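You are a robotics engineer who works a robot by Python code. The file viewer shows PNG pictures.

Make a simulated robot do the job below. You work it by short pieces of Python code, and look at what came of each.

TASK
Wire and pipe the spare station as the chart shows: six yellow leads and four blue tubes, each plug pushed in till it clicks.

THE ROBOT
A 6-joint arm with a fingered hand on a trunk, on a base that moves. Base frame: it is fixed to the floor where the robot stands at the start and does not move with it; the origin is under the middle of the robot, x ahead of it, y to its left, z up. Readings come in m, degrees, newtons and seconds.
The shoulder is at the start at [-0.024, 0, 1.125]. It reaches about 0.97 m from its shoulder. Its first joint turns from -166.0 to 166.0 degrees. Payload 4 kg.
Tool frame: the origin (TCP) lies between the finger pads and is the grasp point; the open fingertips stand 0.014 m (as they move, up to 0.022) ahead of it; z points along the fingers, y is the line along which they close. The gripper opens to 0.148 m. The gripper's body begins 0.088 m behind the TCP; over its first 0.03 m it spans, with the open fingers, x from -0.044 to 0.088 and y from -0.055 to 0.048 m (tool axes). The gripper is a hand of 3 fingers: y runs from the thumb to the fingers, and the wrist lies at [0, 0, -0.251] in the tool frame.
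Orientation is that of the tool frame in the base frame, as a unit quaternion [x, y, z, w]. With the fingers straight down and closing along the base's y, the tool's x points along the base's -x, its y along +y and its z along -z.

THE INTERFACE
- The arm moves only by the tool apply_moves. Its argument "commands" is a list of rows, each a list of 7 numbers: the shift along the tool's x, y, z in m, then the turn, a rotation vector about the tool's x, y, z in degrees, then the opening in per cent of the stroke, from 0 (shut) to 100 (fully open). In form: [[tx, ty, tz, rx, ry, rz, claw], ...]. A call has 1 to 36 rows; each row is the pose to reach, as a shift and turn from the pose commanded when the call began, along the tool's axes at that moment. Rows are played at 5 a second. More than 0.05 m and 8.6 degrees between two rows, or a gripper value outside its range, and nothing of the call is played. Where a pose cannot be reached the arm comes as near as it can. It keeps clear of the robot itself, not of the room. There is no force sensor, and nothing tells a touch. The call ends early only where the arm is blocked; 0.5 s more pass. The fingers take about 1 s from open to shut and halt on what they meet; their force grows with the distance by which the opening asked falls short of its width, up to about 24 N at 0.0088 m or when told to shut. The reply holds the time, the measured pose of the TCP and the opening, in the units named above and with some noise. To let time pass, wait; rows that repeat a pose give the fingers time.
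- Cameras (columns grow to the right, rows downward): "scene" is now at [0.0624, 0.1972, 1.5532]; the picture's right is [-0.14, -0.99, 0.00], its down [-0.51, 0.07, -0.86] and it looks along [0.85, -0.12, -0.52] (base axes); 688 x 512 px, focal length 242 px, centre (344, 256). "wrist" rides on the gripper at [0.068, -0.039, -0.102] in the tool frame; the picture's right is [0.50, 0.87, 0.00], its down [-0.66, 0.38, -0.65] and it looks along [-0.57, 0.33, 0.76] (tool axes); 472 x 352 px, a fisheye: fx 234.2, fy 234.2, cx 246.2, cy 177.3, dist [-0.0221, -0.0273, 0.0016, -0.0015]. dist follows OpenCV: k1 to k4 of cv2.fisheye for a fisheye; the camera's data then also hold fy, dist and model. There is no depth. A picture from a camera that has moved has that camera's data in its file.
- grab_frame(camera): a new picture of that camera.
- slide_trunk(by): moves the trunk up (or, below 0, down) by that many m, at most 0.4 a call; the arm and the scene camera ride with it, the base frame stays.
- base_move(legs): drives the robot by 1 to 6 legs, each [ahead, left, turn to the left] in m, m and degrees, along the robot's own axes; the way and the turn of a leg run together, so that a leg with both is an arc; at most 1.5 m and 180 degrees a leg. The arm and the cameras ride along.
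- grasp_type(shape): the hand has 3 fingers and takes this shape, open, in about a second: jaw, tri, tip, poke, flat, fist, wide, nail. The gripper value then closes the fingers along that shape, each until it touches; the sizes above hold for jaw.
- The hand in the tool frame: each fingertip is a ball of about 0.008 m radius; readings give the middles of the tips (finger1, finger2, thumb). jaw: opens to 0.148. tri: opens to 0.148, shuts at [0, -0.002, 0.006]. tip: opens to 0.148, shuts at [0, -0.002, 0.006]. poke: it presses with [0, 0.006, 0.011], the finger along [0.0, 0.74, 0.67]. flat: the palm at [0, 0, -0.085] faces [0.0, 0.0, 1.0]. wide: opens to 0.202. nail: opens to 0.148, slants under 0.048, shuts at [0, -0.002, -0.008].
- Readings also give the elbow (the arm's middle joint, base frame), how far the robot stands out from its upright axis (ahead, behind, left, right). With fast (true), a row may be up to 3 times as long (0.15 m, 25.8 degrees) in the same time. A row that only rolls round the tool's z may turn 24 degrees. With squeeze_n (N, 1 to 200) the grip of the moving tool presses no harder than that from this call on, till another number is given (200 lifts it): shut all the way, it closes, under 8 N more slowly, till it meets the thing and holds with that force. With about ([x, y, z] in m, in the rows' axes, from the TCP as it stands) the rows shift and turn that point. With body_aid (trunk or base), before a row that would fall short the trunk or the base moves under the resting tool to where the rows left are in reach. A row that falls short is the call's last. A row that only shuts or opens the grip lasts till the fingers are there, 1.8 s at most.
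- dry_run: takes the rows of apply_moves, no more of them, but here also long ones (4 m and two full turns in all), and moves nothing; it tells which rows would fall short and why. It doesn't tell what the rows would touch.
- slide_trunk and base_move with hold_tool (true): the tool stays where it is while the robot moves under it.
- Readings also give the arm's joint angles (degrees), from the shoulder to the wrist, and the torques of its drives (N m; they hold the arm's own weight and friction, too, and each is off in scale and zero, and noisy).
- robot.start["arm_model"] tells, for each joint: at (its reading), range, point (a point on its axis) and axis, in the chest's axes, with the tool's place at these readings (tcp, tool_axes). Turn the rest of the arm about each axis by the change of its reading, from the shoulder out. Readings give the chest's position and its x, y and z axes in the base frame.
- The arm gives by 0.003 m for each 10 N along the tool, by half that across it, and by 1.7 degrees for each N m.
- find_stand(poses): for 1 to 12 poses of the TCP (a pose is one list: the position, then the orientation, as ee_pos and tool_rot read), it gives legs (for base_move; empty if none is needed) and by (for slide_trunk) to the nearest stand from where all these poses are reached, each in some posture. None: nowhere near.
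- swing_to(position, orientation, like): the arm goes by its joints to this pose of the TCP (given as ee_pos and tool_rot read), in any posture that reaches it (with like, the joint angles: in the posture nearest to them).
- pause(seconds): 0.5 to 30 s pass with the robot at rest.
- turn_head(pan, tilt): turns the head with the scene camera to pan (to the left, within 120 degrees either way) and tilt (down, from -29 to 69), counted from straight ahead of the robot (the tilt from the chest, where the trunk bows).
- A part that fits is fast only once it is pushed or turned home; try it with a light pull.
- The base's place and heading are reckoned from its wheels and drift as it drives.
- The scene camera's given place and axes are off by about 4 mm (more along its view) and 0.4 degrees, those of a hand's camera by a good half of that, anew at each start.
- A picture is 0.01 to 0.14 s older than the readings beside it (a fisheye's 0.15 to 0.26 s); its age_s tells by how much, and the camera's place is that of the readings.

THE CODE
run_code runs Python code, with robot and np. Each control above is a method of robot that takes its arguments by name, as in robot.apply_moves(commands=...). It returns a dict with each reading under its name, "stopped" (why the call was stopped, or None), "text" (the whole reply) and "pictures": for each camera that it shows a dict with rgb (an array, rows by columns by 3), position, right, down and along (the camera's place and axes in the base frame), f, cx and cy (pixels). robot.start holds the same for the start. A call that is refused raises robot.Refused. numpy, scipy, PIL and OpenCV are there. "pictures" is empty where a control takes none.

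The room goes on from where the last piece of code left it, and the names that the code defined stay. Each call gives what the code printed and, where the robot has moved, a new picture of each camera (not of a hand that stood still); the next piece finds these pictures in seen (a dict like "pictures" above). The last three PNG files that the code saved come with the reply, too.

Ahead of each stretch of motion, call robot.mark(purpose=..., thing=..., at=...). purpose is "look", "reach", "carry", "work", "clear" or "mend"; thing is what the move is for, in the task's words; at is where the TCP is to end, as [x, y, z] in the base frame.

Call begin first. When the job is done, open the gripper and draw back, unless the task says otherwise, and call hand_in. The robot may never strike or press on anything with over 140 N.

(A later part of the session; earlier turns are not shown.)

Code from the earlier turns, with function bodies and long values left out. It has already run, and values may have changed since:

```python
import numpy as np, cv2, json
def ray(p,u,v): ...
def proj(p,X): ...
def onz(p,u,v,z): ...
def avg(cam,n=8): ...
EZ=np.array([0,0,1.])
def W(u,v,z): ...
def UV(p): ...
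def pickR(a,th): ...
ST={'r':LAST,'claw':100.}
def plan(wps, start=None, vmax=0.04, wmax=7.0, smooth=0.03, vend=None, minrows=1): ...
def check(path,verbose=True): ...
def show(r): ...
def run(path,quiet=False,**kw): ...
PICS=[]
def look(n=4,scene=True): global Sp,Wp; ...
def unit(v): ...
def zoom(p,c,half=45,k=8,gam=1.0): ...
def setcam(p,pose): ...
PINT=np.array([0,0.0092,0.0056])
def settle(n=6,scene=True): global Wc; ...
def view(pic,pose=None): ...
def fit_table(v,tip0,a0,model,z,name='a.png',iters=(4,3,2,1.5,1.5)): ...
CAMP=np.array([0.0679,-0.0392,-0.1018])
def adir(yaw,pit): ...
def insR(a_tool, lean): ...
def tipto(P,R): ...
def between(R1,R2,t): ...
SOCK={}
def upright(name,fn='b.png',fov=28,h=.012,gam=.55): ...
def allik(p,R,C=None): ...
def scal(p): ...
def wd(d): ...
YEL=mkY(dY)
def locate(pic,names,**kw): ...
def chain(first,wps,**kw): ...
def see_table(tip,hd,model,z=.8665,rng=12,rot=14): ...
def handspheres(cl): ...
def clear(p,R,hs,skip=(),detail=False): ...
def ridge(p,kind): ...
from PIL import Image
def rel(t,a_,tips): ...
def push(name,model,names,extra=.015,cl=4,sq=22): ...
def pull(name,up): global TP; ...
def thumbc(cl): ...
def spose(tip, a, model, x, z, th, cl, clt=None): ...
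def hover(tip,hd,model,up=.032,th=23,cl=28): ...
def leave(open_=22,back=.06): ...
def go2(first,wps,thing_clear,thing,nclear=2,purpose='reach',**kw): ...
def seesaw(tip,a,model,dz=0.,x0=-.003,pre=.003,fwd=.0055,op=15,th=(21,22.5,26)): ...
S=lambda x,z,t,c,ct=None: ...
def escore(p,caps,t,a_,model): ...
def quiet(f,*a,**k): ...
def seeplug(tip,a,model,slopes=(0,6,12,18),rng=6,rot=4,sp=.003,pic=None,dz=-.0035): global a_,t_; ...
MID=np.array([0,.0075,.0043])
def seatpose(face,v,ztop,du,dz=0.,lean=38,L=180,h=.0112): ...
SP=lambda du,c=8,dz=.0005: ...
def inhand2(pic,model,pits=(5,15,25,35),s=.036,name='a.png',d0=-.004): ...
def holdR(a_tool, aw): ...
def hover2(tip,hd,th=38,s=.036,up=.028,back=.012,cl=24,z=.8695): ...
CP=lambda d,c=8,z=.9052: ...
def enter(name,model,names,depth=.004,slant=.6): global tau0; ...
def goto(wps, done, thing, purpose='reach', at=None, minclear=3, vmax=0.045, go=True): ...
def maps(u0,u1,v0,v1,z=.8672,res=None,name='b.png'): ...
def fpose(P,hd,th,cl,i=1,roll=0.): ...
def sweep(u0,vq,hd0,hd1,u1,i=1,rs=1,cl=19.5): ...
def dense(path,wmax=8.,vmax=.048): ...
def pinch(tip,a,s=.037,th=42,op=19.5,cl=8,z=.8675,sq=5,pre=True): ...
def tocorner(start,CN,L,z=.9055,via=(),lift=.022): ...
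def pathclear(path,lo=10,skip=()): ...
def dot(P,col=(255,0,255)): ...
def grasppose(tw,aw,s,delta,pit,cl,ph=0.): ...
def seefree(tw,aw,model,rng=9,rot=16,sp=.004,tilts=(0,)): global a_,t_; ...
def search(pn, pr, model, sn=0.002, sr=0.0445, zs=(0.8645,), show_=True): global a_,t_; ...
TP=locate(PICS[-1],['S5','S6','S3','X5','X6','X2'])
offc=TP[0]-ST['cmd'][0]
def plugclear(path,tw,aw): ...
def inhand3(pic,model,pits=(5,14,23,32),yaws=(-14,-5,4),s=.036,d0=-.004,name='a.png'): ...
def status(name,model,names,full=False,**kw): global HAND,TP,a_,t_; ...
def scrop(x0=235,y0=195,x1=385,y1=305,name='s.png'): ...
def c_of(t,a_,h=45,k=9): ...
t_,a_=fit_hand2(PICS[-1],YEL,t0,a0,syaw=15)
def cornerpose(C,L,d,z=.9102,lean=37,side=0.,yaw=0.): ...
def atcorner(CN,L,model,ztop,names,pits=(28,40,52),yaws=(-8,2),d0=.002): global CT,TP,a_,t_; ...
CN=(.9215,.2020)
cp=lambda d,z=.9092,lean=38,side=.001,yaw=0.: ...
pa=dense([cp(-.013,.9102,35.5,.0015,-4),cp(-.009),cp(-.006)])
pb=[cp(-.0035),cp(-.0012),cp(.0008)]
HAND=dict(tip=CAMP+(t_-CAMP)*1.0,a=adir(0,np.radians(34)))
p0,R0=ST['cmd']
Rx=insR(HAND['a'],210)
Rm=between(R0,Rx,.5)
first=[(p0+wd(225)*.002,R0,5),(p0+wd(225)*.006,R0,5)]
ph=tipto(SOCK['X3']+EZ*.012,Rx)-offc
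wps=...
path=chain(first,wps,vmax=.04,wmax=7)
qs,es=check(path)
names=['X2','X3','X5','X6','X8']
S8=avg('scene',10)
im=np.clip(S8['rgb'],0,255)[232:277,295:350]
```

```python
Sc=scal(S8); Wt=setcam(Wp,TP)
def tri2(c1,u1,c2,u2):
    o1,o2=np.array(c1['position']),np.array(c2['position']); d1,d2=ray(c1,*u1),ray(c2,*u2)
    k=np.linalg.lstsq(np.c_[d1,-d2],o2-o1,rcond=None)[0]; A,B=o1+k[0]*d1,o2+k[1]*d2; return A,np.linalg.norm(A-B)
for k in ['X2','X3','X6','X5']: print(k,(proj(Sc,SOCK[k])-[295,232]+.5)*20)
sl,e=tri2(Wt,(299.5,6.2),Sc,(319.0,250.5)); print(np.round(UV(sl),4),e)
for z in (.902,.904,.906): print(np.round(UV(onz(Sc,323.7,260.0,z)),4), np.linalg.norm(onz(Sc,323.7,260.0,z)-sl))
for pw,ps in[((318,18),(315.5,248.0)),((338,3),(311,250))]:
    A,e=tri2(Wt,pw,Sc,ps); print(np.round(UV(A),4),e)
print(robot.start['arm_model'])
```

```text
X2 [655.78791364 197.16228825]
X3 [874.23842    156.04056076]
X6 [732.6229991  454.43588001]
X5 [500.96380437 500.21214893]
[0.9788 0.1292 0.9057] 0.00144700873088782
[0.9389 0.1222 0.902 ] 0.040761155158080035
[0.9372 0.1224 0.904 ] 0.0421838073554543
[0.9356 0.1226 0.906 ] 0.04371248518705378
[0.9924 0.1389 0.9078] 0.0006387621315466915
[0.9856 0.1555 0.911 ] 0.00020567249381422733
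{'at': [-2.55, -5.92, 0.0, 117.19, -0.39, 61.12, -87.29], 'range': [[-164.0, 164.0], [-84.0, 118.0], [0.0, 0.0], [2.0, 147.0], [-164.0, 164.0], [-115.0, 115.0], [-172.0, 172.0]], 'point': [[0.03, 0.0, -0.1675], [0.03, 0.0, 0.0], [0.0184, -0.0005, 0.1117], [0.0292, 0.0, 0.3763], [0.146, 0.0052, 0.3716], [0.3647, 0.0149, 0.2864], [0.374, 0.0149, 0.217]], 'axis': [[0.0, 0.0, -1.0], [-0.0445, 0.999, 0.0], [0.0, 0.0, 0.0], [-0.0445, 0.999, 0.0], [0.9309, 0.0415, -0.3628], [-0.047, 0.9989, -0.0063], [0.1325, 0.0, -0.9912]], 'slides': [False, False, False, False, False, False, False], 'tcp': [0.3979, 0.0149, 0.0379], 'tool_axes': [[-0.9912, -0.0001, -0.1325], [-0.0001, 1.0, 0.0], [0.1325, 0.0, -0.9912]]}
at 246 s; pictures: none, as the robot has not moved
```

```python
tip0=W(.9345,.1245,.9055); a0=wd(189)
for th in (22,26,30,34):
    R=pickR(a0,th); p=tip0-a0*.037+EZ*.002-R@PINT
    print(th,clear(p,R,handspheres(20),skip=('X',),detail=True), [np.round(q) for q in allik(p,R)][:3] if False else '')
    hv=hover2((.9345,.1245),189,th=th,z=.9085)
    path=plan([(ST['cmd'][0]+EZ*.02+wd(170)*.02,between(ST['cmd'][1],R,.3),15),hv,(p,R,20)]); check(path)
    print(min(pathclear(path[:-3])))
```

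```text
22 [(22.1, 'X1', 'f1'), (26.8, 'plate', 'f0'), (27.7, 'S', 'f0'), (37.8, 'capX7', 'f1')] 
rows 12 max err 0.0 end q [-12.  64.  35.  -0.  95.   3.] min [-12.  32.  32.  -1.  22. -71.] max [ 1. 64. 96. 47. 98.  3.] max step [ 2.  7. 13. 15. 11. 18.]
(16.8, 'X1', 'f0')
26 [(19.8, 'X1', 'f1'), (26.6, 'plate', 'f0'), (26.9, 'S', 'f0'), (38.0, 'capX7', 'f1')] 
rows 12 max err 0.0054 end q [-12.  75.  12.  -0. 111.   3.] min [-12.  33.   7.  -0.  22. -70.] max [  1.  77.  96.  46. 114.   3.] max step [ 2. 15. 28. 16. 19. 18.]
(15.9, 'X1', 'f0')
30 [(18.0, 'X1', 'f1'), (26.0, 'S', 'f0'), (26.3, 'plate', 'f0'), (38.3, 'capX7', 'f1')] 
rows 13 max err 0.03 end q [-12.  73.  19.  -0. 109.   3.] min [-12.  33.  15.  -0.  22. -71.] max [  1.  73.  96.  46. 109.   3.] max step [ 2. 13. 24. 16. 17. 18.]
(14.4, 'X1', 'f0')
34 [(16.8, 'X1', 'f1'), (25.1, 'S', 'f0'), (25.2, 'chart', 'wrist'), (26.0, 'plate', 'f0')] 
rows 13 max err 0.0371 end q [-12.  71.  24.   0. 107.   3.] min [-12.  33.  24.  -0.  23. -70.] max [  1.  71.  96.  46. 107.   3.] max step [ 2. 10. 18. 16. 15. 18.]
(13.5, 'X1', 'f0')
at 246 s; pictures: none, as the robot has not moved
```

```python
hv=hover2((.9345,.1245),189,th=20,z=.9085,back=.002,up=.024,cl=24)
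p0,R0=ST['cmd']
path=plan([(W(.985,.075,.965),between(R0,hv[1],.45),18),(hv[0]+EZ*.015,between(R0,hv[1],.92),24),hv],vmax=.04,wmax=8); qs,es=check(path); print(min(pathclear(path)))
assert es.max()<.002
robot.mark(purpose="mend",thing="dropped plug of lead S4-X3",at=[float(x) for x in hv[0]])
run(path,quiet=True); settle(4,True); show(ST['r'])
TP=locate(PICS[-1],['X2','X3','X5','X6','X8','S6'])
tw,aw=see_table((.9345,.1245),189,YEL,z=.9055)
```

```text
rows 10 max err 0.0 end q [-12.  59.  40.  -1.  93.   3.] min [-12.  33.  40.  -1.  22. -69.] max [ 1. 59. 96. 45. 93.  3.] max step [ 2.  5.  9. 17. 11. 20.]
(24.8, 'X', 'f1')
pic 83 cam in tool(meas) [ 0.0687 -0.0372 -0.1024] (cmd) [ 0.0691 -0.0401 -0.1031]
cam [-0.5   1.5   1.3   0.16 -0.02  0.02] read [-2.2   0.2   1.6   0.08 -0.06  0.16] fk [-1.    1.2   1.3   0.13 -0.02  0.05]
t 249.4 stopped None uvz [0.9632 0.1296 0.9425] off mm [-2.2  0.2  1.6] deg [ 0.08 -0.06  0.16] gap 0.0358
  tips [[0.023, 0.0127, 0.0052], [-0.0218, 0.0137, 0.0054], [-0.0003, -0.0245, 0.0063]] 
  q [-12.2, 59.0, 0.0, 40.2, -0.4, 93.3, 3.2] tau [-1.33, -28.79, 0.07, -9.07, 0.07, 0.53, 0.02] chest [0.3134, 0.1147, 1.1294]
pnp: true-cmd mm [ 2.28 -0.39  1.76] deg [ 0.41 -0.08  0.06] dr -0.13 {'X2': (36, 0.07), 'X5': (19, 0.07), 'X6': (28, 0.18), 'X8': (36, 0.19), 'S6': (36, 0.07)}
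tip [0.9281 0.1267 0.9055] dir -169.8 n 73 res 0.22
at 249 s; pictures: scene, wrist, a.png
```

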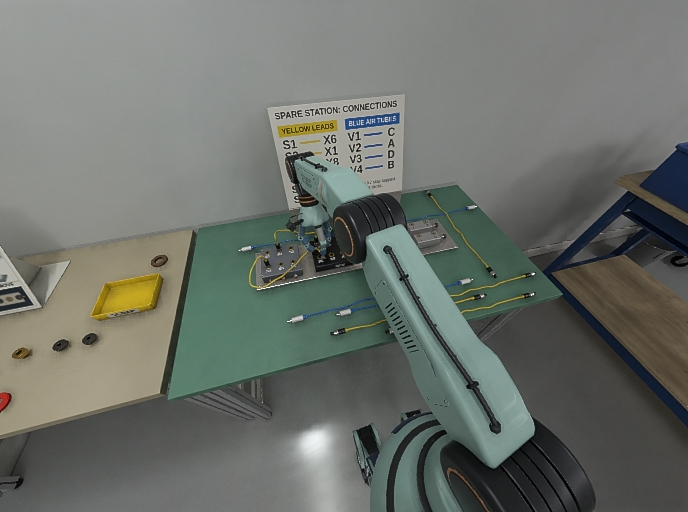

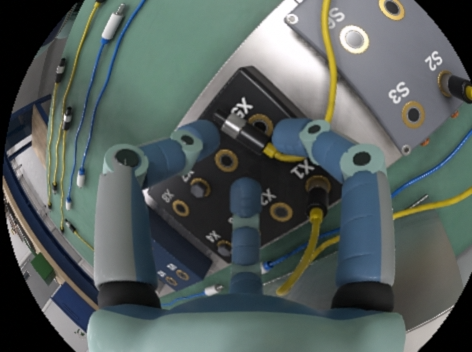

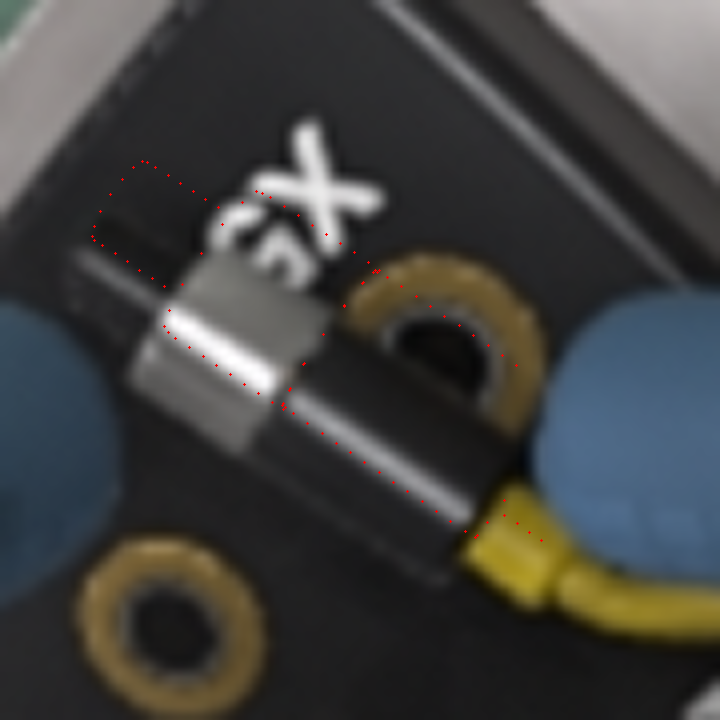

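```python
def repick(tw,aw,pn,pr,model,z,k=8,h=45):
    v=view(PICS[-1]); _,xa,ya=zoom(v[0],proj(v[0],tw-aw*.025),h,k)
    A=onz(v[0],xa+pn[0]/k-.5,ya+pn[1]/k-.5,z); B=onz(v[0],xa+pr[0]/k-.5,ya+pr[1]/k-.5,z); print(np.round(UV(A),4),np.round(UV(B),4),np.linalg.norm(A-B))
    return fit_table(v,A,unit(A-B),model,z,iters=(1.5,1.5,1.2))
tw,aw=repick(tw,aw,(82,265),(548,570),YEL,.9045)
```

```text
[0.9289 0.1191 0.9045] [0.9767 0.1286 0.9045] 0.048730599114869544
tip [0.9288 0.12   0.9045] dir -169.0 n 64 res 0.25
at 249 s; pictures: a.png
```

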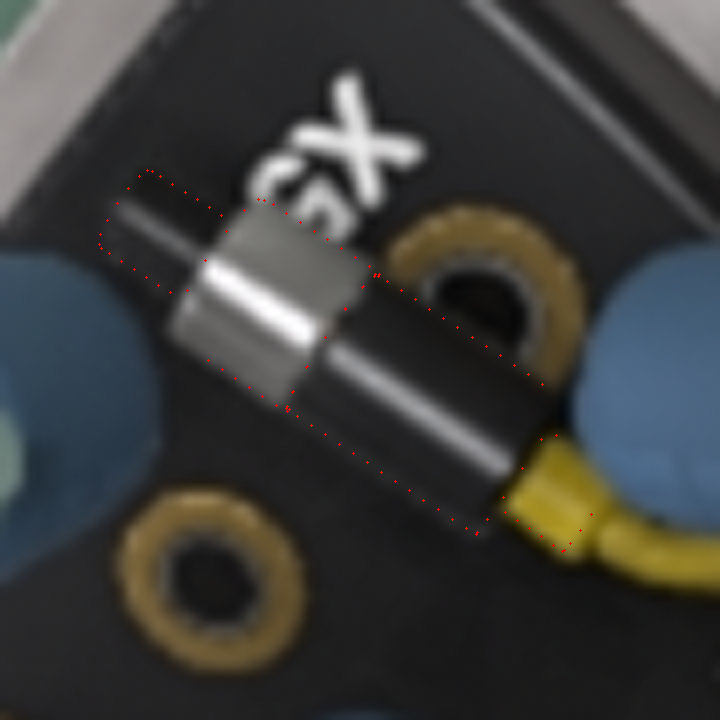

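```python
def pinch(tip,a,s=.037,th=42,op=19.5,cl=8,dz=.0008,pre=True):
    z=tip[2]+dz; ah=unit(a*[1,1,0]); R=pickR(ah,th); pin=tip-ah*s; pin=np.array([pin[0],pin[1],0]); at=lambda h: pin+EZ*h-R@PINT
    path=(plan([(at(z+.0185)-ah*.004,R,op+2),(at(z+.007),R,op)],vmax=0.016,wmax=6,smooth=.008) if pre else [])+[(at(z+.003),R,op-2),(at(z),R,op-4)]
    return dense(path),(at(z),R,cl)
def seatrows(CN,L,z=.9102,zend=.9042,cl=5,side=0.,dend=0.,lend=12):
    cp=lambda d,lean,z_,c: (*cornerpose(CN,L,d,z_,lean,side),c)
    pre=[cp(-.024,42,z+.003,8),cp(-.016,42,z+.001,8)]; touch=[cp(-.011,42,z,8),cp(-.0078,41,z,8)]
    slip=[cp(dend-.005,39,z,cl),cp(dend-.0027,37,z-.001,cl),cp(dend-.0015,33,(z+zend)/2-.001,cl),cp(dend-.001,26,zend,cl),cp(dend-.0005,19,zend,cl),cp(dend,lend,zend,cl)]
    return pre,touch,slip
down,grip=pinch(tw,aw,s=.038,th=24)
pre,touch,slip=seatrows(CN,225)
pz,Rz,c=grip; Rs=pre[0][1]
carry=chain([grip],[(pz+EZ*.022+wd(191)*.004,Rz,8),(W(.905,.148,.945),between(Rz,Rs,.45),8),(pre[0][0]+EZ*.014+wd(225)*.008,between(Rz,Rs,.9),8)]+pre,vmax=.035,wmax=8,smooth=.012)+touch
qs,es=check(down+carry+slip); print(np.round(es,4)); print(pathclear(down+carry+slip,lo=10.5))
at_=adir(0,np.radians(60)); print([np.round(UV(p+R@(MID+at_*.038)),3).tolist() for p,R,c in carry])
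```

```text
rows 25 max err 0.0 end q [-18.  34.  96.   6.  32. -33.] min [ -18.   25.   30.   -1.   16. -150.] max [ -9.  65. 121. 118. 101.   1.] max step [ 2.  9. 16. 40. 14. 41.]
[0. 0. 0. 0. 0. 0. 0. 0. 0. 0. 0. 0. 0. 0. 0. 0. 0. 0. 0. 0. 0. 0. 0. 0.
 0.]
[(13.6, 'X', 'f0'), (4.9, 'X', 'f0'), (1.2, 'X', 'f0'), (-1.5, 'X', 'f0'), (-0.8, 'X', 'f0'), (12.9, 'X', 'f1'), (22.9, 'X', 'f1'), (25.6, 'X', 'f1'), (28.4, 'X', 'f1'), (31.5, 'X', 'f1'), (31.2, 'X', 'f1'), (27.9, 'X', 'f1'), (24.9, 'X', 'f1'), (23.3, 'X', 'f1'), (21.2, 'X', 'f1'), (16.9, 'X', 'f1'), (12.8, 'S', 'f1'), (9.2, 'S', 'f1'), (7.3, 'S', 'f1'), (5.6, 'S', 'f1'), (3.7, 'S', 'f1'), (1.2, 'S', 'f1'), (-0.2, 'S', 'f1'), (-0.7, 'S', 'f1'), (-1.2, 'S', 'f1')]
[[0.928, 0.12, 0.903], [0.925, 0.119, 0.917], [0.917, 0.122, 0.924], [0.907, 0.127, 0.922], [0.897, 0.132, 0.921], [0.888, 0.137, 0.92], [0.884, 0.143, 0.916], [0.884, 0.15, 0.908], [0.885, 0.157, 0.902], [0.886, 0.164, 0.895], [0.889, 0.171, 0.888], [0.895, 0.176, 0.879], [0.902, 0.182, 0.875], [0.905, 0.186, 0.874], [0.907, 0.188, 0.874]]
at 249 s; pictures: none, as the robot has not moved
```

```python
def seatrows(CN,L,z=.9102,zend=.9045,cl=5,side=0.,dend=0.,lend=12):
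    cp=lambda d,lean,z_,c: (*cornerpose(CN,L,d,z_,lean,side),c)
    pre=[cp(-.024,42,z+.004,8),cp(-.016,42,z+.002,8)]; touch=[cp(-.011,42,z+.001,8),cp(-.0078,41,z,8)]
    slip=[cp(dend-.005,39,z,cl),cp(dend-.003,36,z-.001,cl),cp(dend-.002,32.5,(z+zend)/2-.0005,cl),cp(dend-.0015,29,zend,cl),cp(dend-.0012,25,zend,cl),cp(dend-.0008,21,zend,cl),cp(dend-.0004,(21+lend)/2,zend,cl),cp(dend,lend,zend,cl)]
    return pre,touch,slip
pre,touch,slip=seatrows(CN,225)
carry=chain([grip],[(pz+EZ*.022+wd(191)*.004,Rz,8),(W(.905,.148,.945),between(Rz,Rs,.45),8),(pre[0][0]+EZ*.014+wd(225)*.008,between(Rz,Rs,.9),8)]+pre,vmax=.035,wmax=8,smooth=.012)+touch
qs,es=check(down+carry+slip)
robot.mark(purpose="mend",thing="dropped plug of lead S4-X3",at=[float(x) for x in grip[0]])
r0=run(down,quiet=True,squeeze_n=1)
robot.mark(purpose="carry",thing="plug of lead S4-X3, to seat it in the fingers",at=[float(x) for x in slip[-1][0]])
r1=run(carry,quiet=True,squeeze_n=5); r2=run(slip,quiet=True,squeeze_n=2); settle(4,False)
for r in (r0,r1,r2,ST['r']): print(r['time_s'],r['fingertips'],r['joint torques'])
show(ST['r'])
Image.fromarray(np.hstack([cv2.resize(r['pictures']['wrist']['rgb'][60:240,150:340],None,fx=3,fy=3,interpolation=cv2.INTER_CUBIC) for r in (r0,r1)])).save('c.png')
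atcorner(CN,225,YEL,.9025,['S4','S5','S6','X5','X2','S3'],pits=(5,15,25,35),yaws=(-6,3),d0=-.005)
```

```text
rows 27 max err 0.0 end q [-18.  34.  96.   6.  32. -33.] min [ -18.   25.   30.   -1.   15. -150.] max [ -9.  65. 121. 118. 101.   1.] max step [ 1.  9. 16. 36. 14. 40.]
pic 84 cam in tool(meas) [ 0.0691 -0.0373 -0.1021] (cmd) [ 0.0693 -0.0385 -0.1026]
cam [-0.7   1.5   0.8   0.02  0.05  0.09] read [-1.2  -0.5  -0.    0.09  0.15  0.06] fk [-1.6  -0.7   0.6   0.06  0.02  0.08]
250.5 [[0.0186, 0.0094, 0.0046], [-0.0186, 0.0095, 0.0052], [0.0, -0.0221, 0.0062]] [-1.28, -23.53, 0.14, -6.31, 0.06, -0.28, 0.02]
254.5 [[0.0139, 0.0047, 0.0038], [-0.0117, 0.0042, 0.0033], [0.0002, -0.0147, 0.0045]] [-2.16, -19.89, -0.08, -8.84, 0.3, 1.8, 0.05]
256.7 [[0.0141, 0.0078, 0.0039], [-0.0118, 0.007, 0.004], [-0.0002, -0.0176, 0.0061]] [-2.45, -23.28, -0.11, -9.41, 0.2, -1.13, 0.06]
257.3 [[0.0142, 0.0087, 0.0052], [-0.0118, 0.007, 0.004], [-0.0002, -0.0176, 0.0061]] [-1.32, -22.83, -0.27, -9.8, 0.1, -1.12, 0.09]
t 257.3 stopped None uvz [0.9144 0.1957 0.9071] off mm [-1.2 -0.5 -0. ] deg [0.09 0.15 0.06] gap 0.021
  tips [[0.0142, 0.0087, 0.0052], [-0.0118, 0.007, 0.004], [-0.0002, -0.0176, 0.0061]] 
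  q [-17.6, 34.2, 0.0, 95.8, 6.3, 32.3, -33.0] tau [-1.32, -22.83, -0.27, -9.8, 0.1, -1.12, 0.09] chest [0.3129, 0.1136, 1.1293]
Traceback (most recent call last):
  File "code178", line 15, in <module>
    Image.fromarray(np.hstack([cv2.resize(r['pictures']['wrist']['rgb'][60:240,150:340],None,fx=3,fy=3,interpolation=cv2.INTER_CUBIC) for r in (r0,r1)])).save('c.png')
                                          ~~~~~~~~~~~~~^^^^^^^^^
KeyError: 'wrist'
at 257 s; pictures: scene, wrist
```

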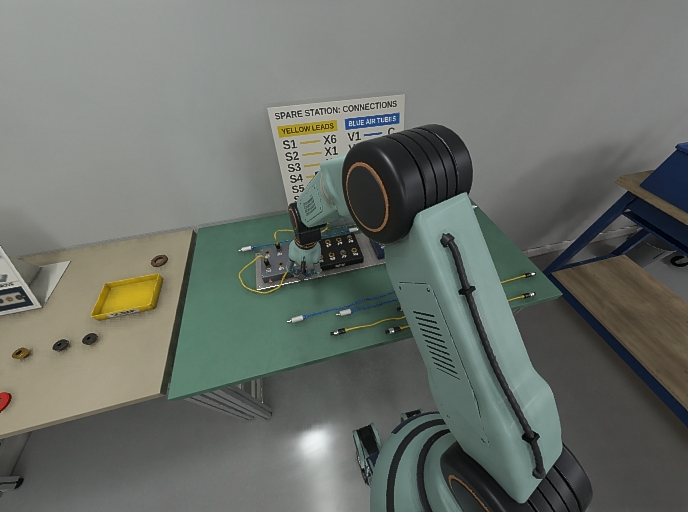

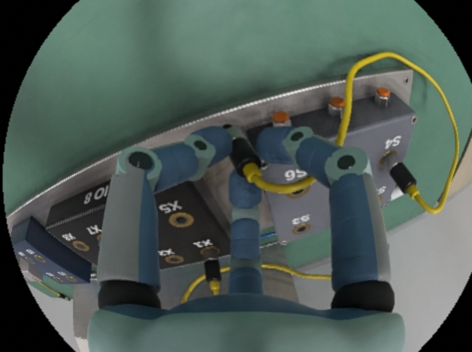

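```python
atcorner(CN,225,YEL,.9025,['S4','S5','S6','X5','X2','S3'],pits=(5,15,25,35),yaws=(-6,3),d0=-.005)
```

```text
[5.66, 5.56, 5.09, 4.56, 4.54]
in hand: tip [ -3.2 -12.2  33.4] yaw,pitch [-7.3 18.6] pinch s 34.0 side -0.8 delta -9.8 n 88 res 0.25
pnp: true-cmd mm [-0.5  -2.07  1.32] deg [0.21 0.13 0.3 ] dr 0.05 {'S4': (20, 0.23), 'S6': (19, 0.14), 'X5': (29, 0.1), 'X2': (20, 0.25), 'S3': (28, 0.28)}
tip [0.9151 0.1882 0.8715] dir [ 0.01 -0.17 -0.99] apex at s 32.8, axis out 10.7 side 1.1 nut side 4.0 out 13.1
at 257 s; pictures: a.png, b.png
```

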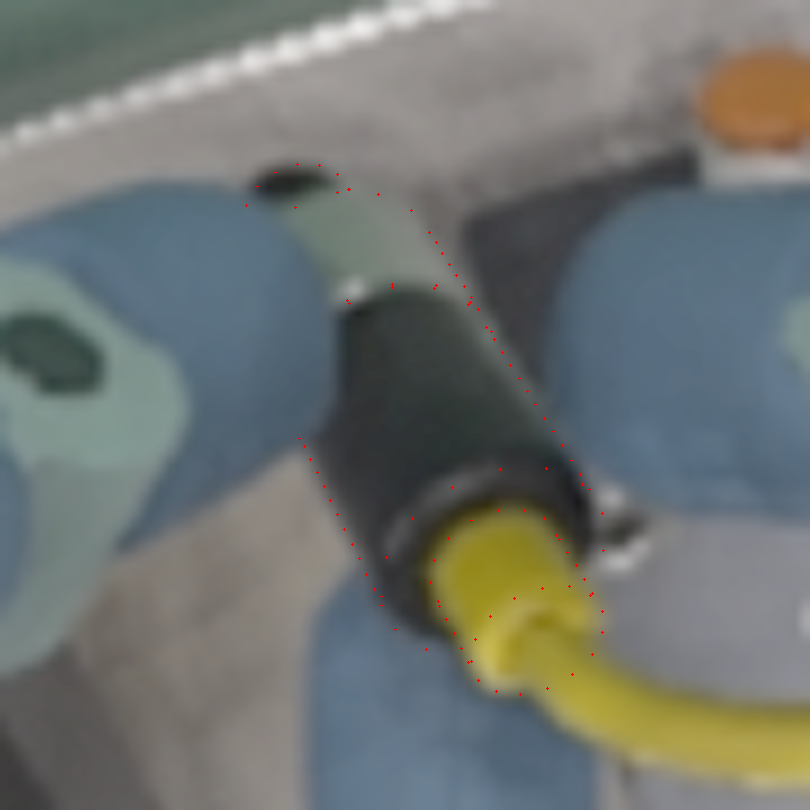

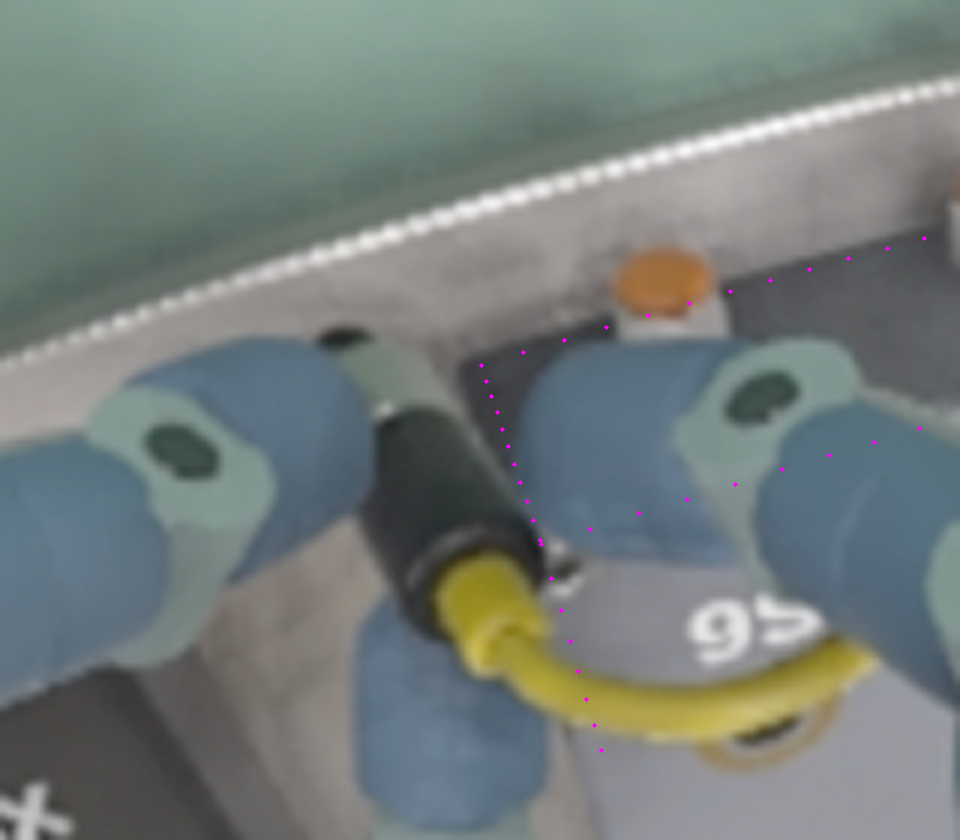

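```python
HAND=dict(a=adir(np.radians(-5),np.radians(16))); HAND['tip']=np.array([-.003,-.0095,.036])
p0,R0=ST['cmd']; Rx=insR(HAND['a'],245); cl=2
first=[(p0+wd(225)*.001+EZ*.0015,R0,cl),(p0+wd(225)*.002+EZ*.003,R0,cl)]
ph=tipto(SOCK['X3']+EZ*.012,Rx)-offc
wps=[(W(.908,.187,.94),R0,cl),(W(.905,.175,1.0),between(R0,Rx,.3),cl),(W(.97,.095,1.0),between(R0,Rx,.9),cl),(ph+EZ*.025,Rx,cl),(ph,Rx,cl)]
path=chain(first,wps,vmax=.03,wmax=7); qs,es=check(path); print(min(pathclear(path)[3:]),pathclear(path)[-1]); print(clear(ph-EZ*.022,Rx,handspheres(10),detail=True))
assert es.max()<.002
robot.mark(purpose="carry",thing="second plug of lead S4-X3",at=[float(x) for x in ph])
run(path,quiet=True,squeeze_n=15); settle(4,True); show(ST['r'])
names=['X2','X3','X5','X6','X8']
status('X3',YEL,names,full=True,pits=(2,12,22),d0=-.007); upright('X3'); scrop(name='c.png')
```

```text
rows 14 max err 0.0 end q [  1.  47.  63.  19.  62. -76.] min [-18.  25.  63.   6.  32. -76.] max [  1.  47.  97.  19.  64. -33.] max step [4. 4. 6. 3. 4. 9.]
(24.8, 'capX4', 'f2') (24.8, 'capX4', 'f2')
[(6.3, 'capX4', 'f2'), (8.4, 'X', 'f2'), (35.1, 'plate', 'f2'), (37.0, 'chart', 'f1')]
pic 85 cam in tool(meas) [ 0.0699 -0.0387 -0.1015] (cmd) [ 0.0692 -0.0372 -0.1014]
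cam [-0.3   1.9   0.1  -0.13  0.05 -0.16] read [ 1.2   0.4   0.   -0.29  0.01 -0.12] fk [-0.2   0.3   0.7  -0.2  -0.05 -0.11]
t 261.0 stopped None uvz [1.0228 0.0528 0.9467] off mm [1.2 0.4 0. ] deg [-0.29  0.01 -0.12] gap 0.0174
  tips [[0.0105, 0.0073, 0.0034], [-0.0101, 0.0056, 0.0036], [-0.0001, -0.0154, 0.0047]] 
  q [1.4, 46.6, 0.0, 63.3, 18.9, 62.2, -76.0] tau [-0.16, -26.57, -0.06, -9.67, 0.22, 0.06, 0.08] chest [0.3131, 0.1138, 1.1293]
pnp: true-cmd mm [ 1.05 -1.98  1.68] deg [-0.32  0.2  -0.12] dr -0.28 {'X2': (36, 0.18), 'X3': (28, 0.16), 'X5': (36, 0.08), 'X6': (36, 0.09), 'X8': (36, 0.09)}
[5.62, 5.57, 5.34, 5.31, 5.29]
in hand: tip [-2.8 -8.7 34.1] yaw,pitch [-4.7 13.6] pinch s 33.5 side -0.9 delta -7.4 n 72 res 0.24
tip-socket mm [ 2.39  0.23 12.54] dir [ 0.008  0.034 -0.999]
at 262 s; pictures: scene, wrist, a.png, b.png, c.png
```

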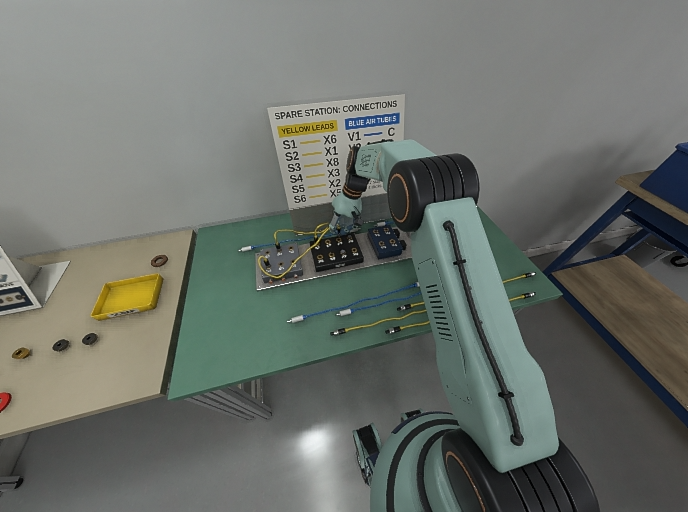

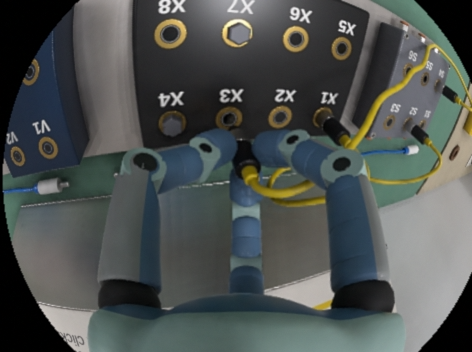

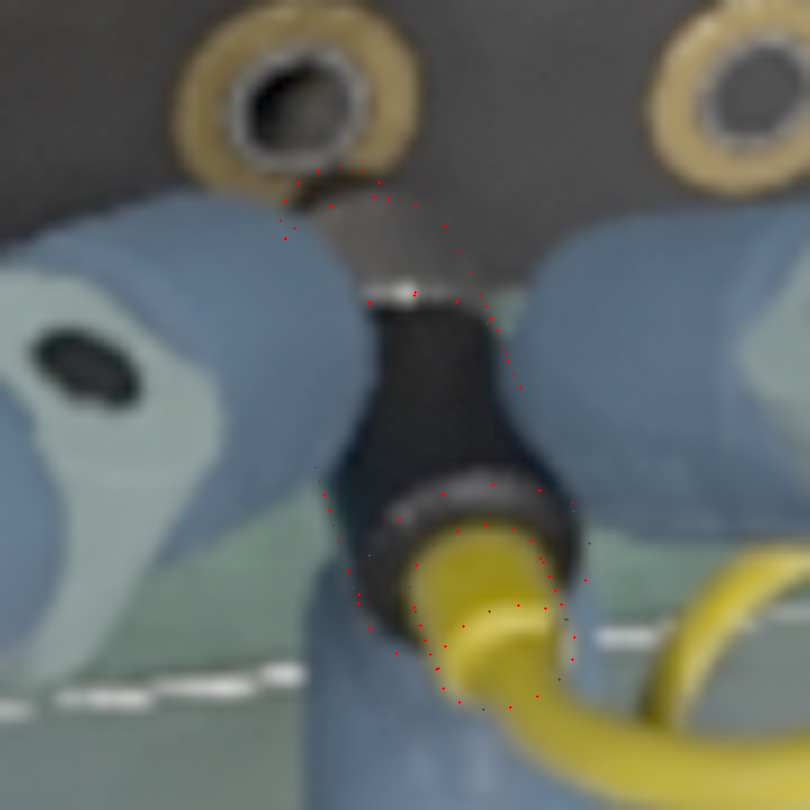

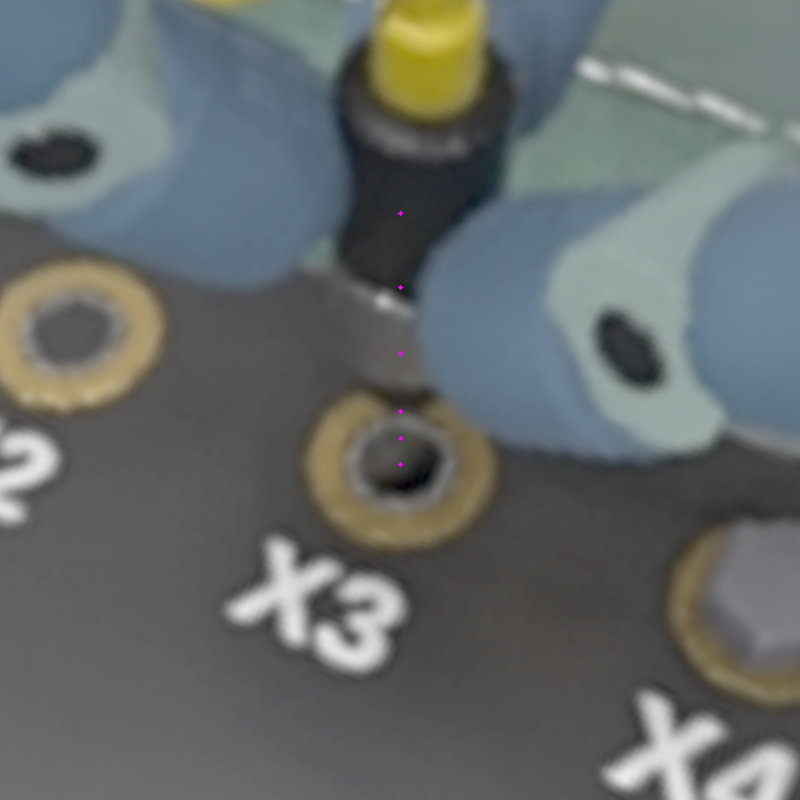

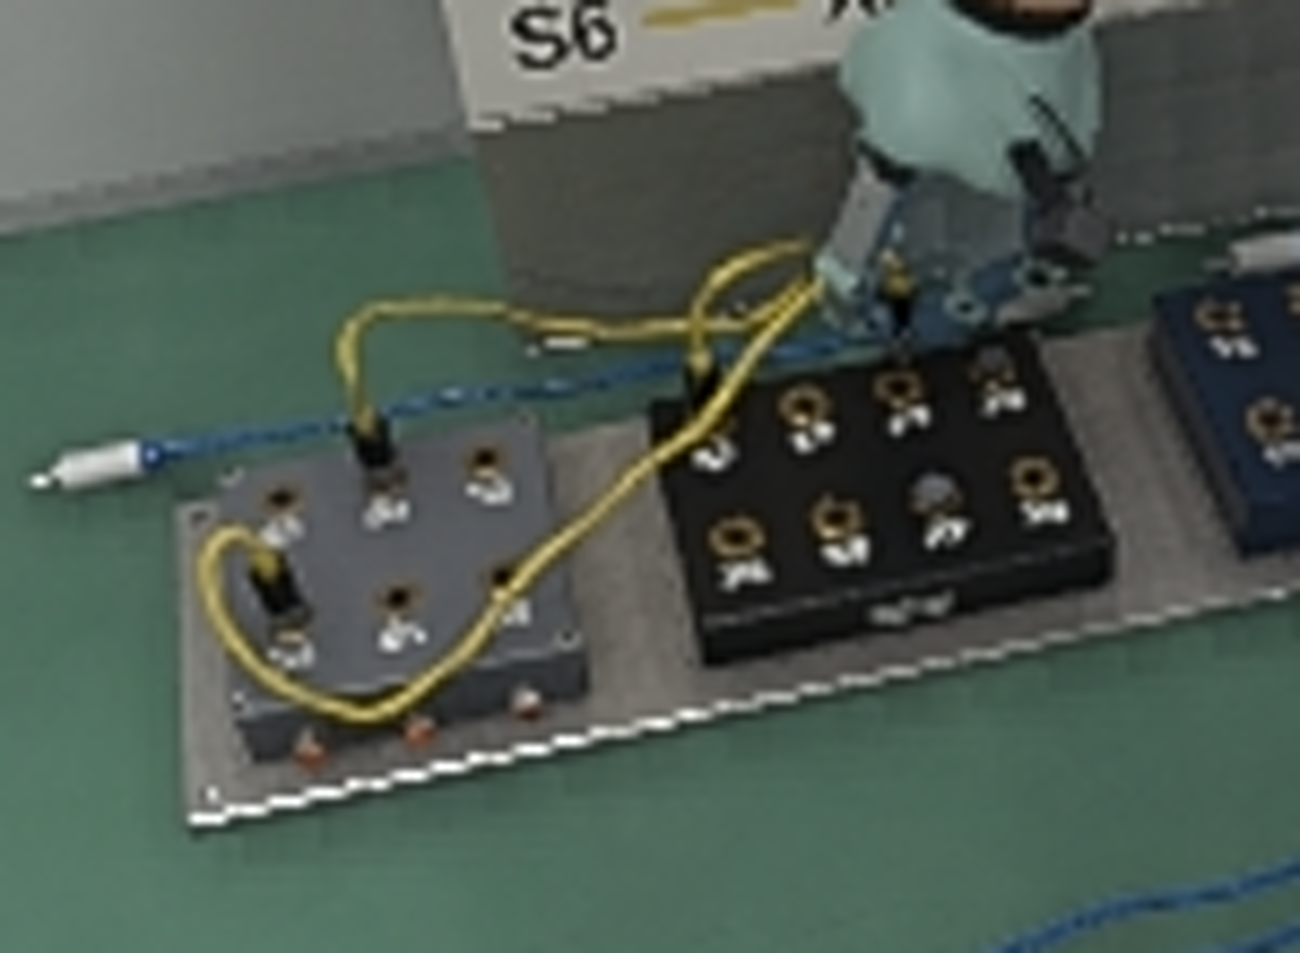

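```python
enter('X3',YEL,names)
```

```text
pic 86 cam in tool(meas) [ 0.0675 -0.0389 -0.1011] (cmd) [ 0.0676 -0.0385 -0.104 ]
cam [ 0.6  -0.2   2.3   0.03 -0.02 -0.15] read [ 0.   -0.4   2.9  -0.02 -0.01 -0.07] fk [-0.   -0.4   2.8   0.03 -0.08 -0.12]
t 263.4 stopped None uvz [1.0194 0.0531 0.9331] off mm [ 0.  -0.4  2.9] deg [-0.02 -0.01 -0.07] gap 0.0174
  tips [[0.0105, 0.0073, 0.0034], [-0.0101, 0.0056, 0.0036], [-0.0004, -0.0139, 0.0049]] 
  q [0.7, 47.5, 0.0, 63.7, 17.0, 60.9, -74.7] tau [-0.85, -24.07, -0.31, -8.19, 0.19, -0.06, 0.06] chest [0.3129, 0.1136, 1.1293]
pnp: true-cmd mm [ 0.81 -2.63  4.61] deg [-0.12 -0.23 -0.18] dr -0.31 {'X2': (20, 0.15), 'X3': (20, 0.19), 'X5': (36, 0.07), 'X6': (36, 0.08), 'X8': (36, 0.07)}
in hand: tip [-2.6 -8.  33.4] yaw,pitch [-4.8 12.6] pinch s 32.5 side -0.7 delta -7.5 n 75 res 0.24
tip-socket mm [ 0.13 -0.01 -0.23] dir [ 0.016  0.02  -1.   ]
F 3.8
at 263 s; pictures: scene, wrist, a.png, b.png
```

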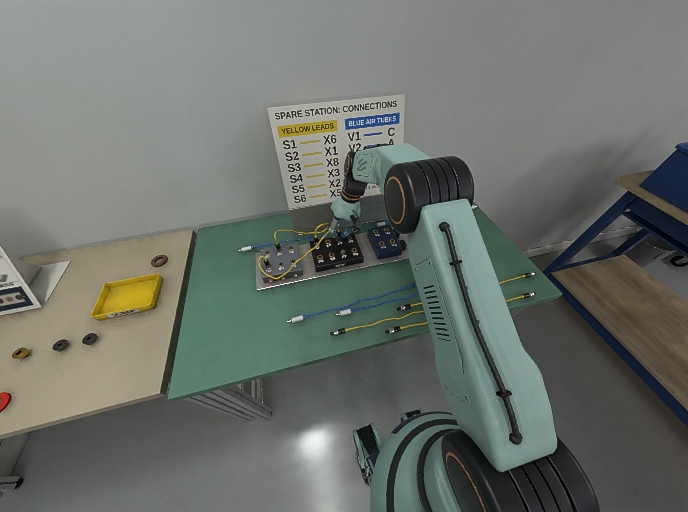

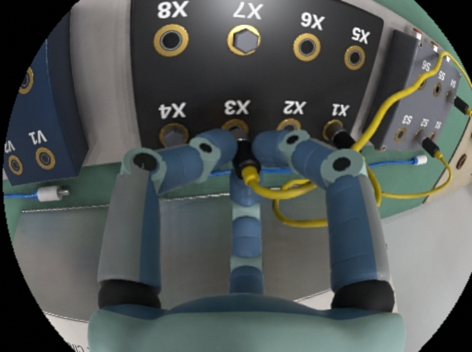

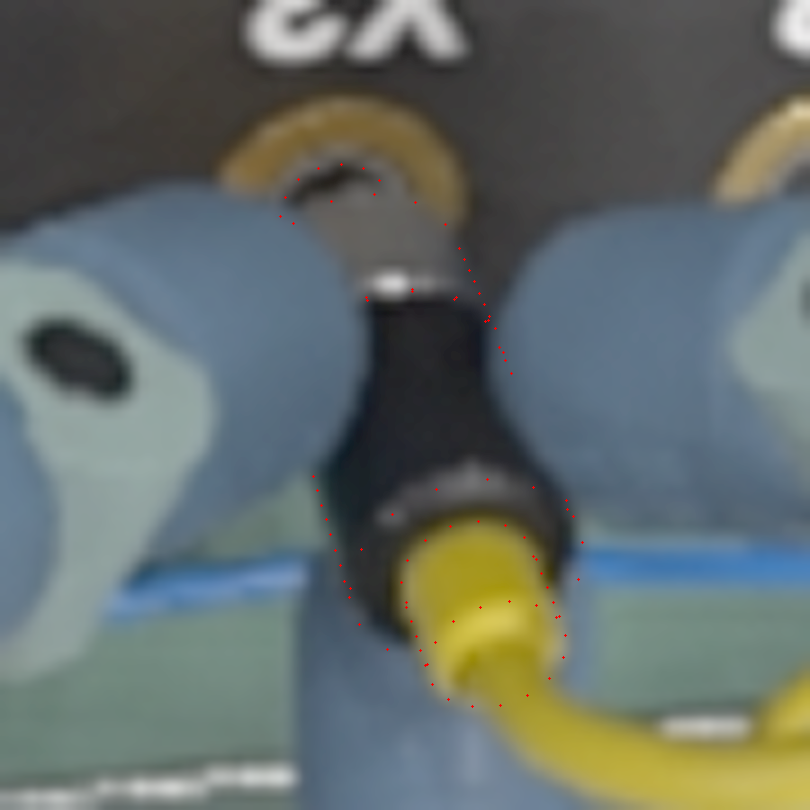

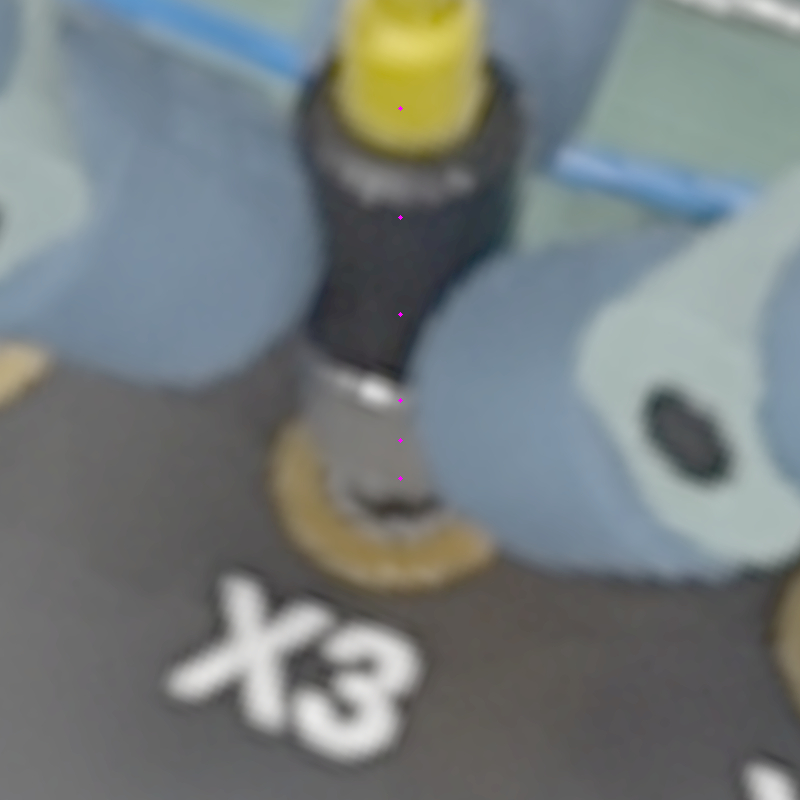

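```python
push('X3',YEL,names,extra=.017,cl=2,sq=22)
```

```text
pic 87 cam in tool(meas) [ 0.0685 -0.0385 -0.1013] (cmd) [ 0.0694 -0.0364 -0.1106]
cam [ 0.1   0.6   9.7  -0.05 -0.28 -0.13] read [ 0.2  -0.5   9.8  -0.11 -0.22 -0.1 ] fk [ 0.7  -0.4  10.1  -0.06 -0.27 -0.19]
t 265.1 stopped None uvz [1.0196 0.053  0.923 ] off mm [ 0.2 -0.5  9.8] deg [-0.11 -0.22 -0.1 ] gap 0.0181
  tips [[0.0092, 0.0079, 0.0026], [-0.0081, 0.0066, 0.0028], [-0.0004, -0.0129, 0.0038]] 
  q [0.7, 48.3, 0.0, 64.0, 17.1, 59.7, -75.0] tau [-0.74, -12.81, -0.01, -1.07, -0.37, -0.32, 0.04] chest [0.3128, 0.1139, 1.1295]
pnp: true-cmd mm [ 0.5  -3.07 11.2 ] deg [-0.12 -0.41 -0.24] dr -0.29 {'X2': (13, 0.16), 'X3': (14, 0.16), 'X5': (36, 0.08), 'X6': (36, 0.13), 'X8': (36, 0.07)}
in hand: tip [-1.9 -6.5 32.3] yaw,pitch [-4.1 12.3] pinch s 31.9 side -0.7 delta -7.1 n 68 res 0.28
tip-socket mm [-0.11  0.87 -9.06] dir [ 0.011  0.028 -1.   ]
F 21.0
at 265 s; pictures: scene, wrist, a.png, b.png
```

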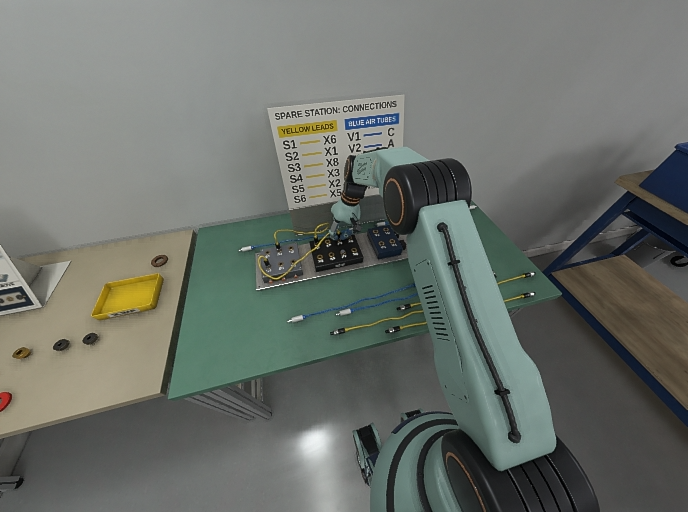

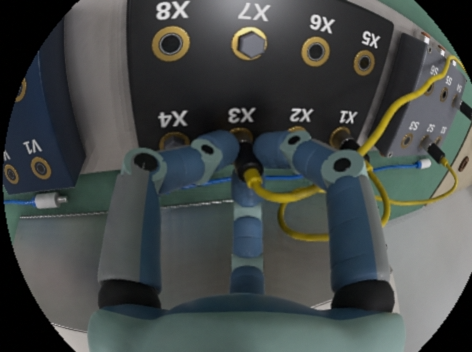

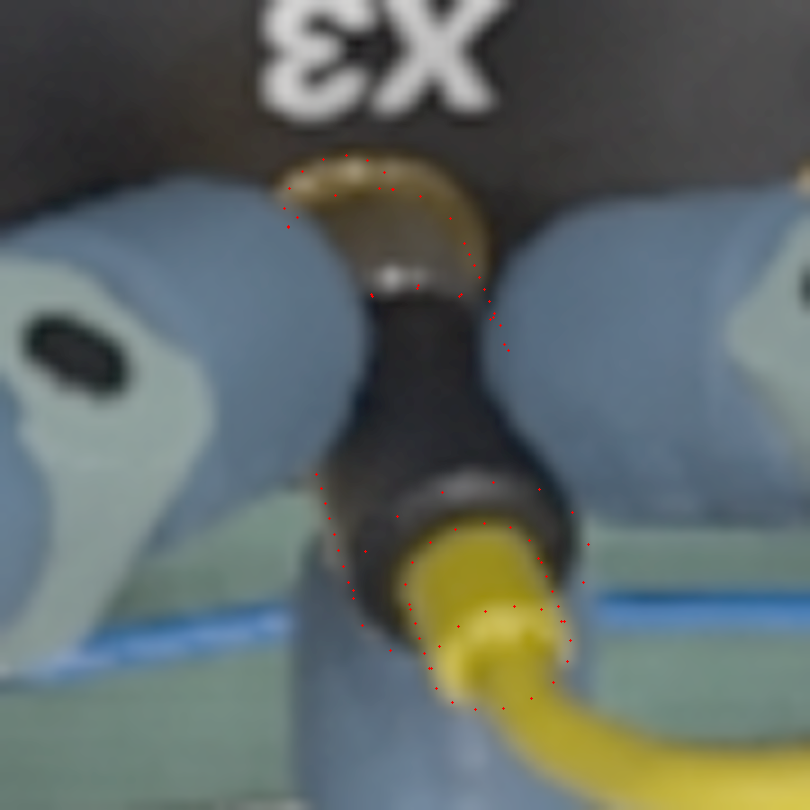

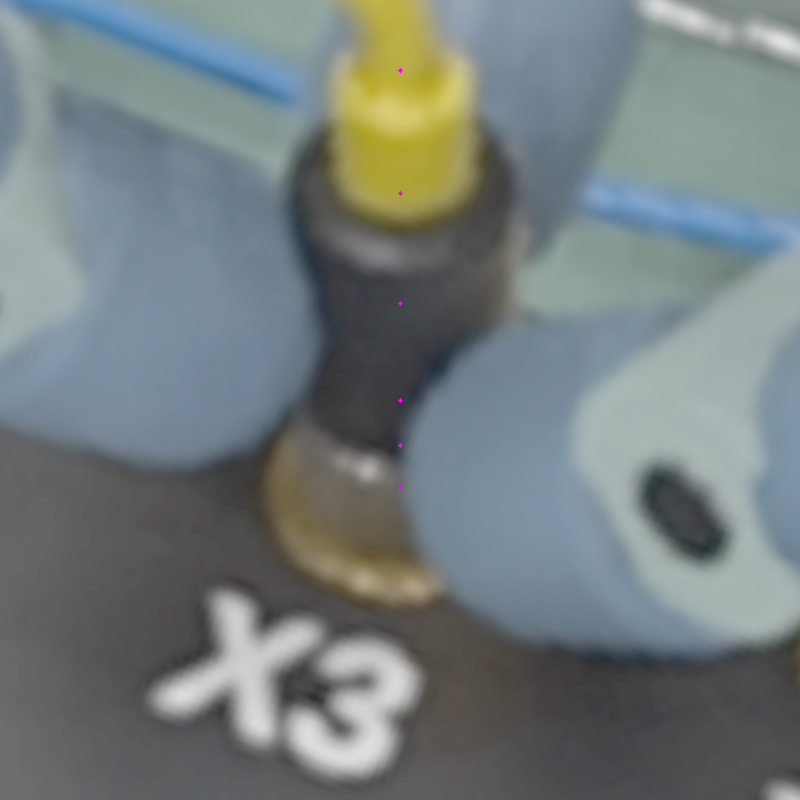

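```python
pull('X3',.014)
```

```text
pic 88 cam in tool(meas) [ 0.069  -0.0391 -0.1007] (cmd) [ 0.0681 -0.0383 -0.0993]
cam [ 0.    1.2  -2.4  -0.07  0.17 -0.14] read [ 1.    0.4  -1.5  -0.08  0.14 -0.05] fk [ 1.   -0.1  -1.7  -0.08  0.06 -0.11]
t 266.4 stopped None uvz [1.0204 0.0539 0.9257] off mm [ 1.   0.4 -1.5] deg [-0.08  0.14 -0.05] gap 0.0171
  tips [[0.0097, 0.0063, 0.0027], [-0.0085, 0.0059, 0.0024], [-0.0004, -0.0143, 0.005]] 
  q [0.7, 47.9, 0.0, 64.1, 17.0, 60.2, -74.9] tau [-0.98, -33.27, -0.05, -13.81, 0.78, -0.16, 0.05] chest [0.3147, 0.1151, 1.1293]
pnp: true-cmd mm [ 0.52 -2.72 -0.41] deg [-0.17 -0.14 -0.14] dr -0.30 {'X2': (14, 0.07), 'X3': (13, 0.19), 'X5': (36, 0.08), 'X6': (36, 0.08), 'X8': (36, 0.07)}
F -10.2
at 266 s; pictures: scene, wrist, b.png
```

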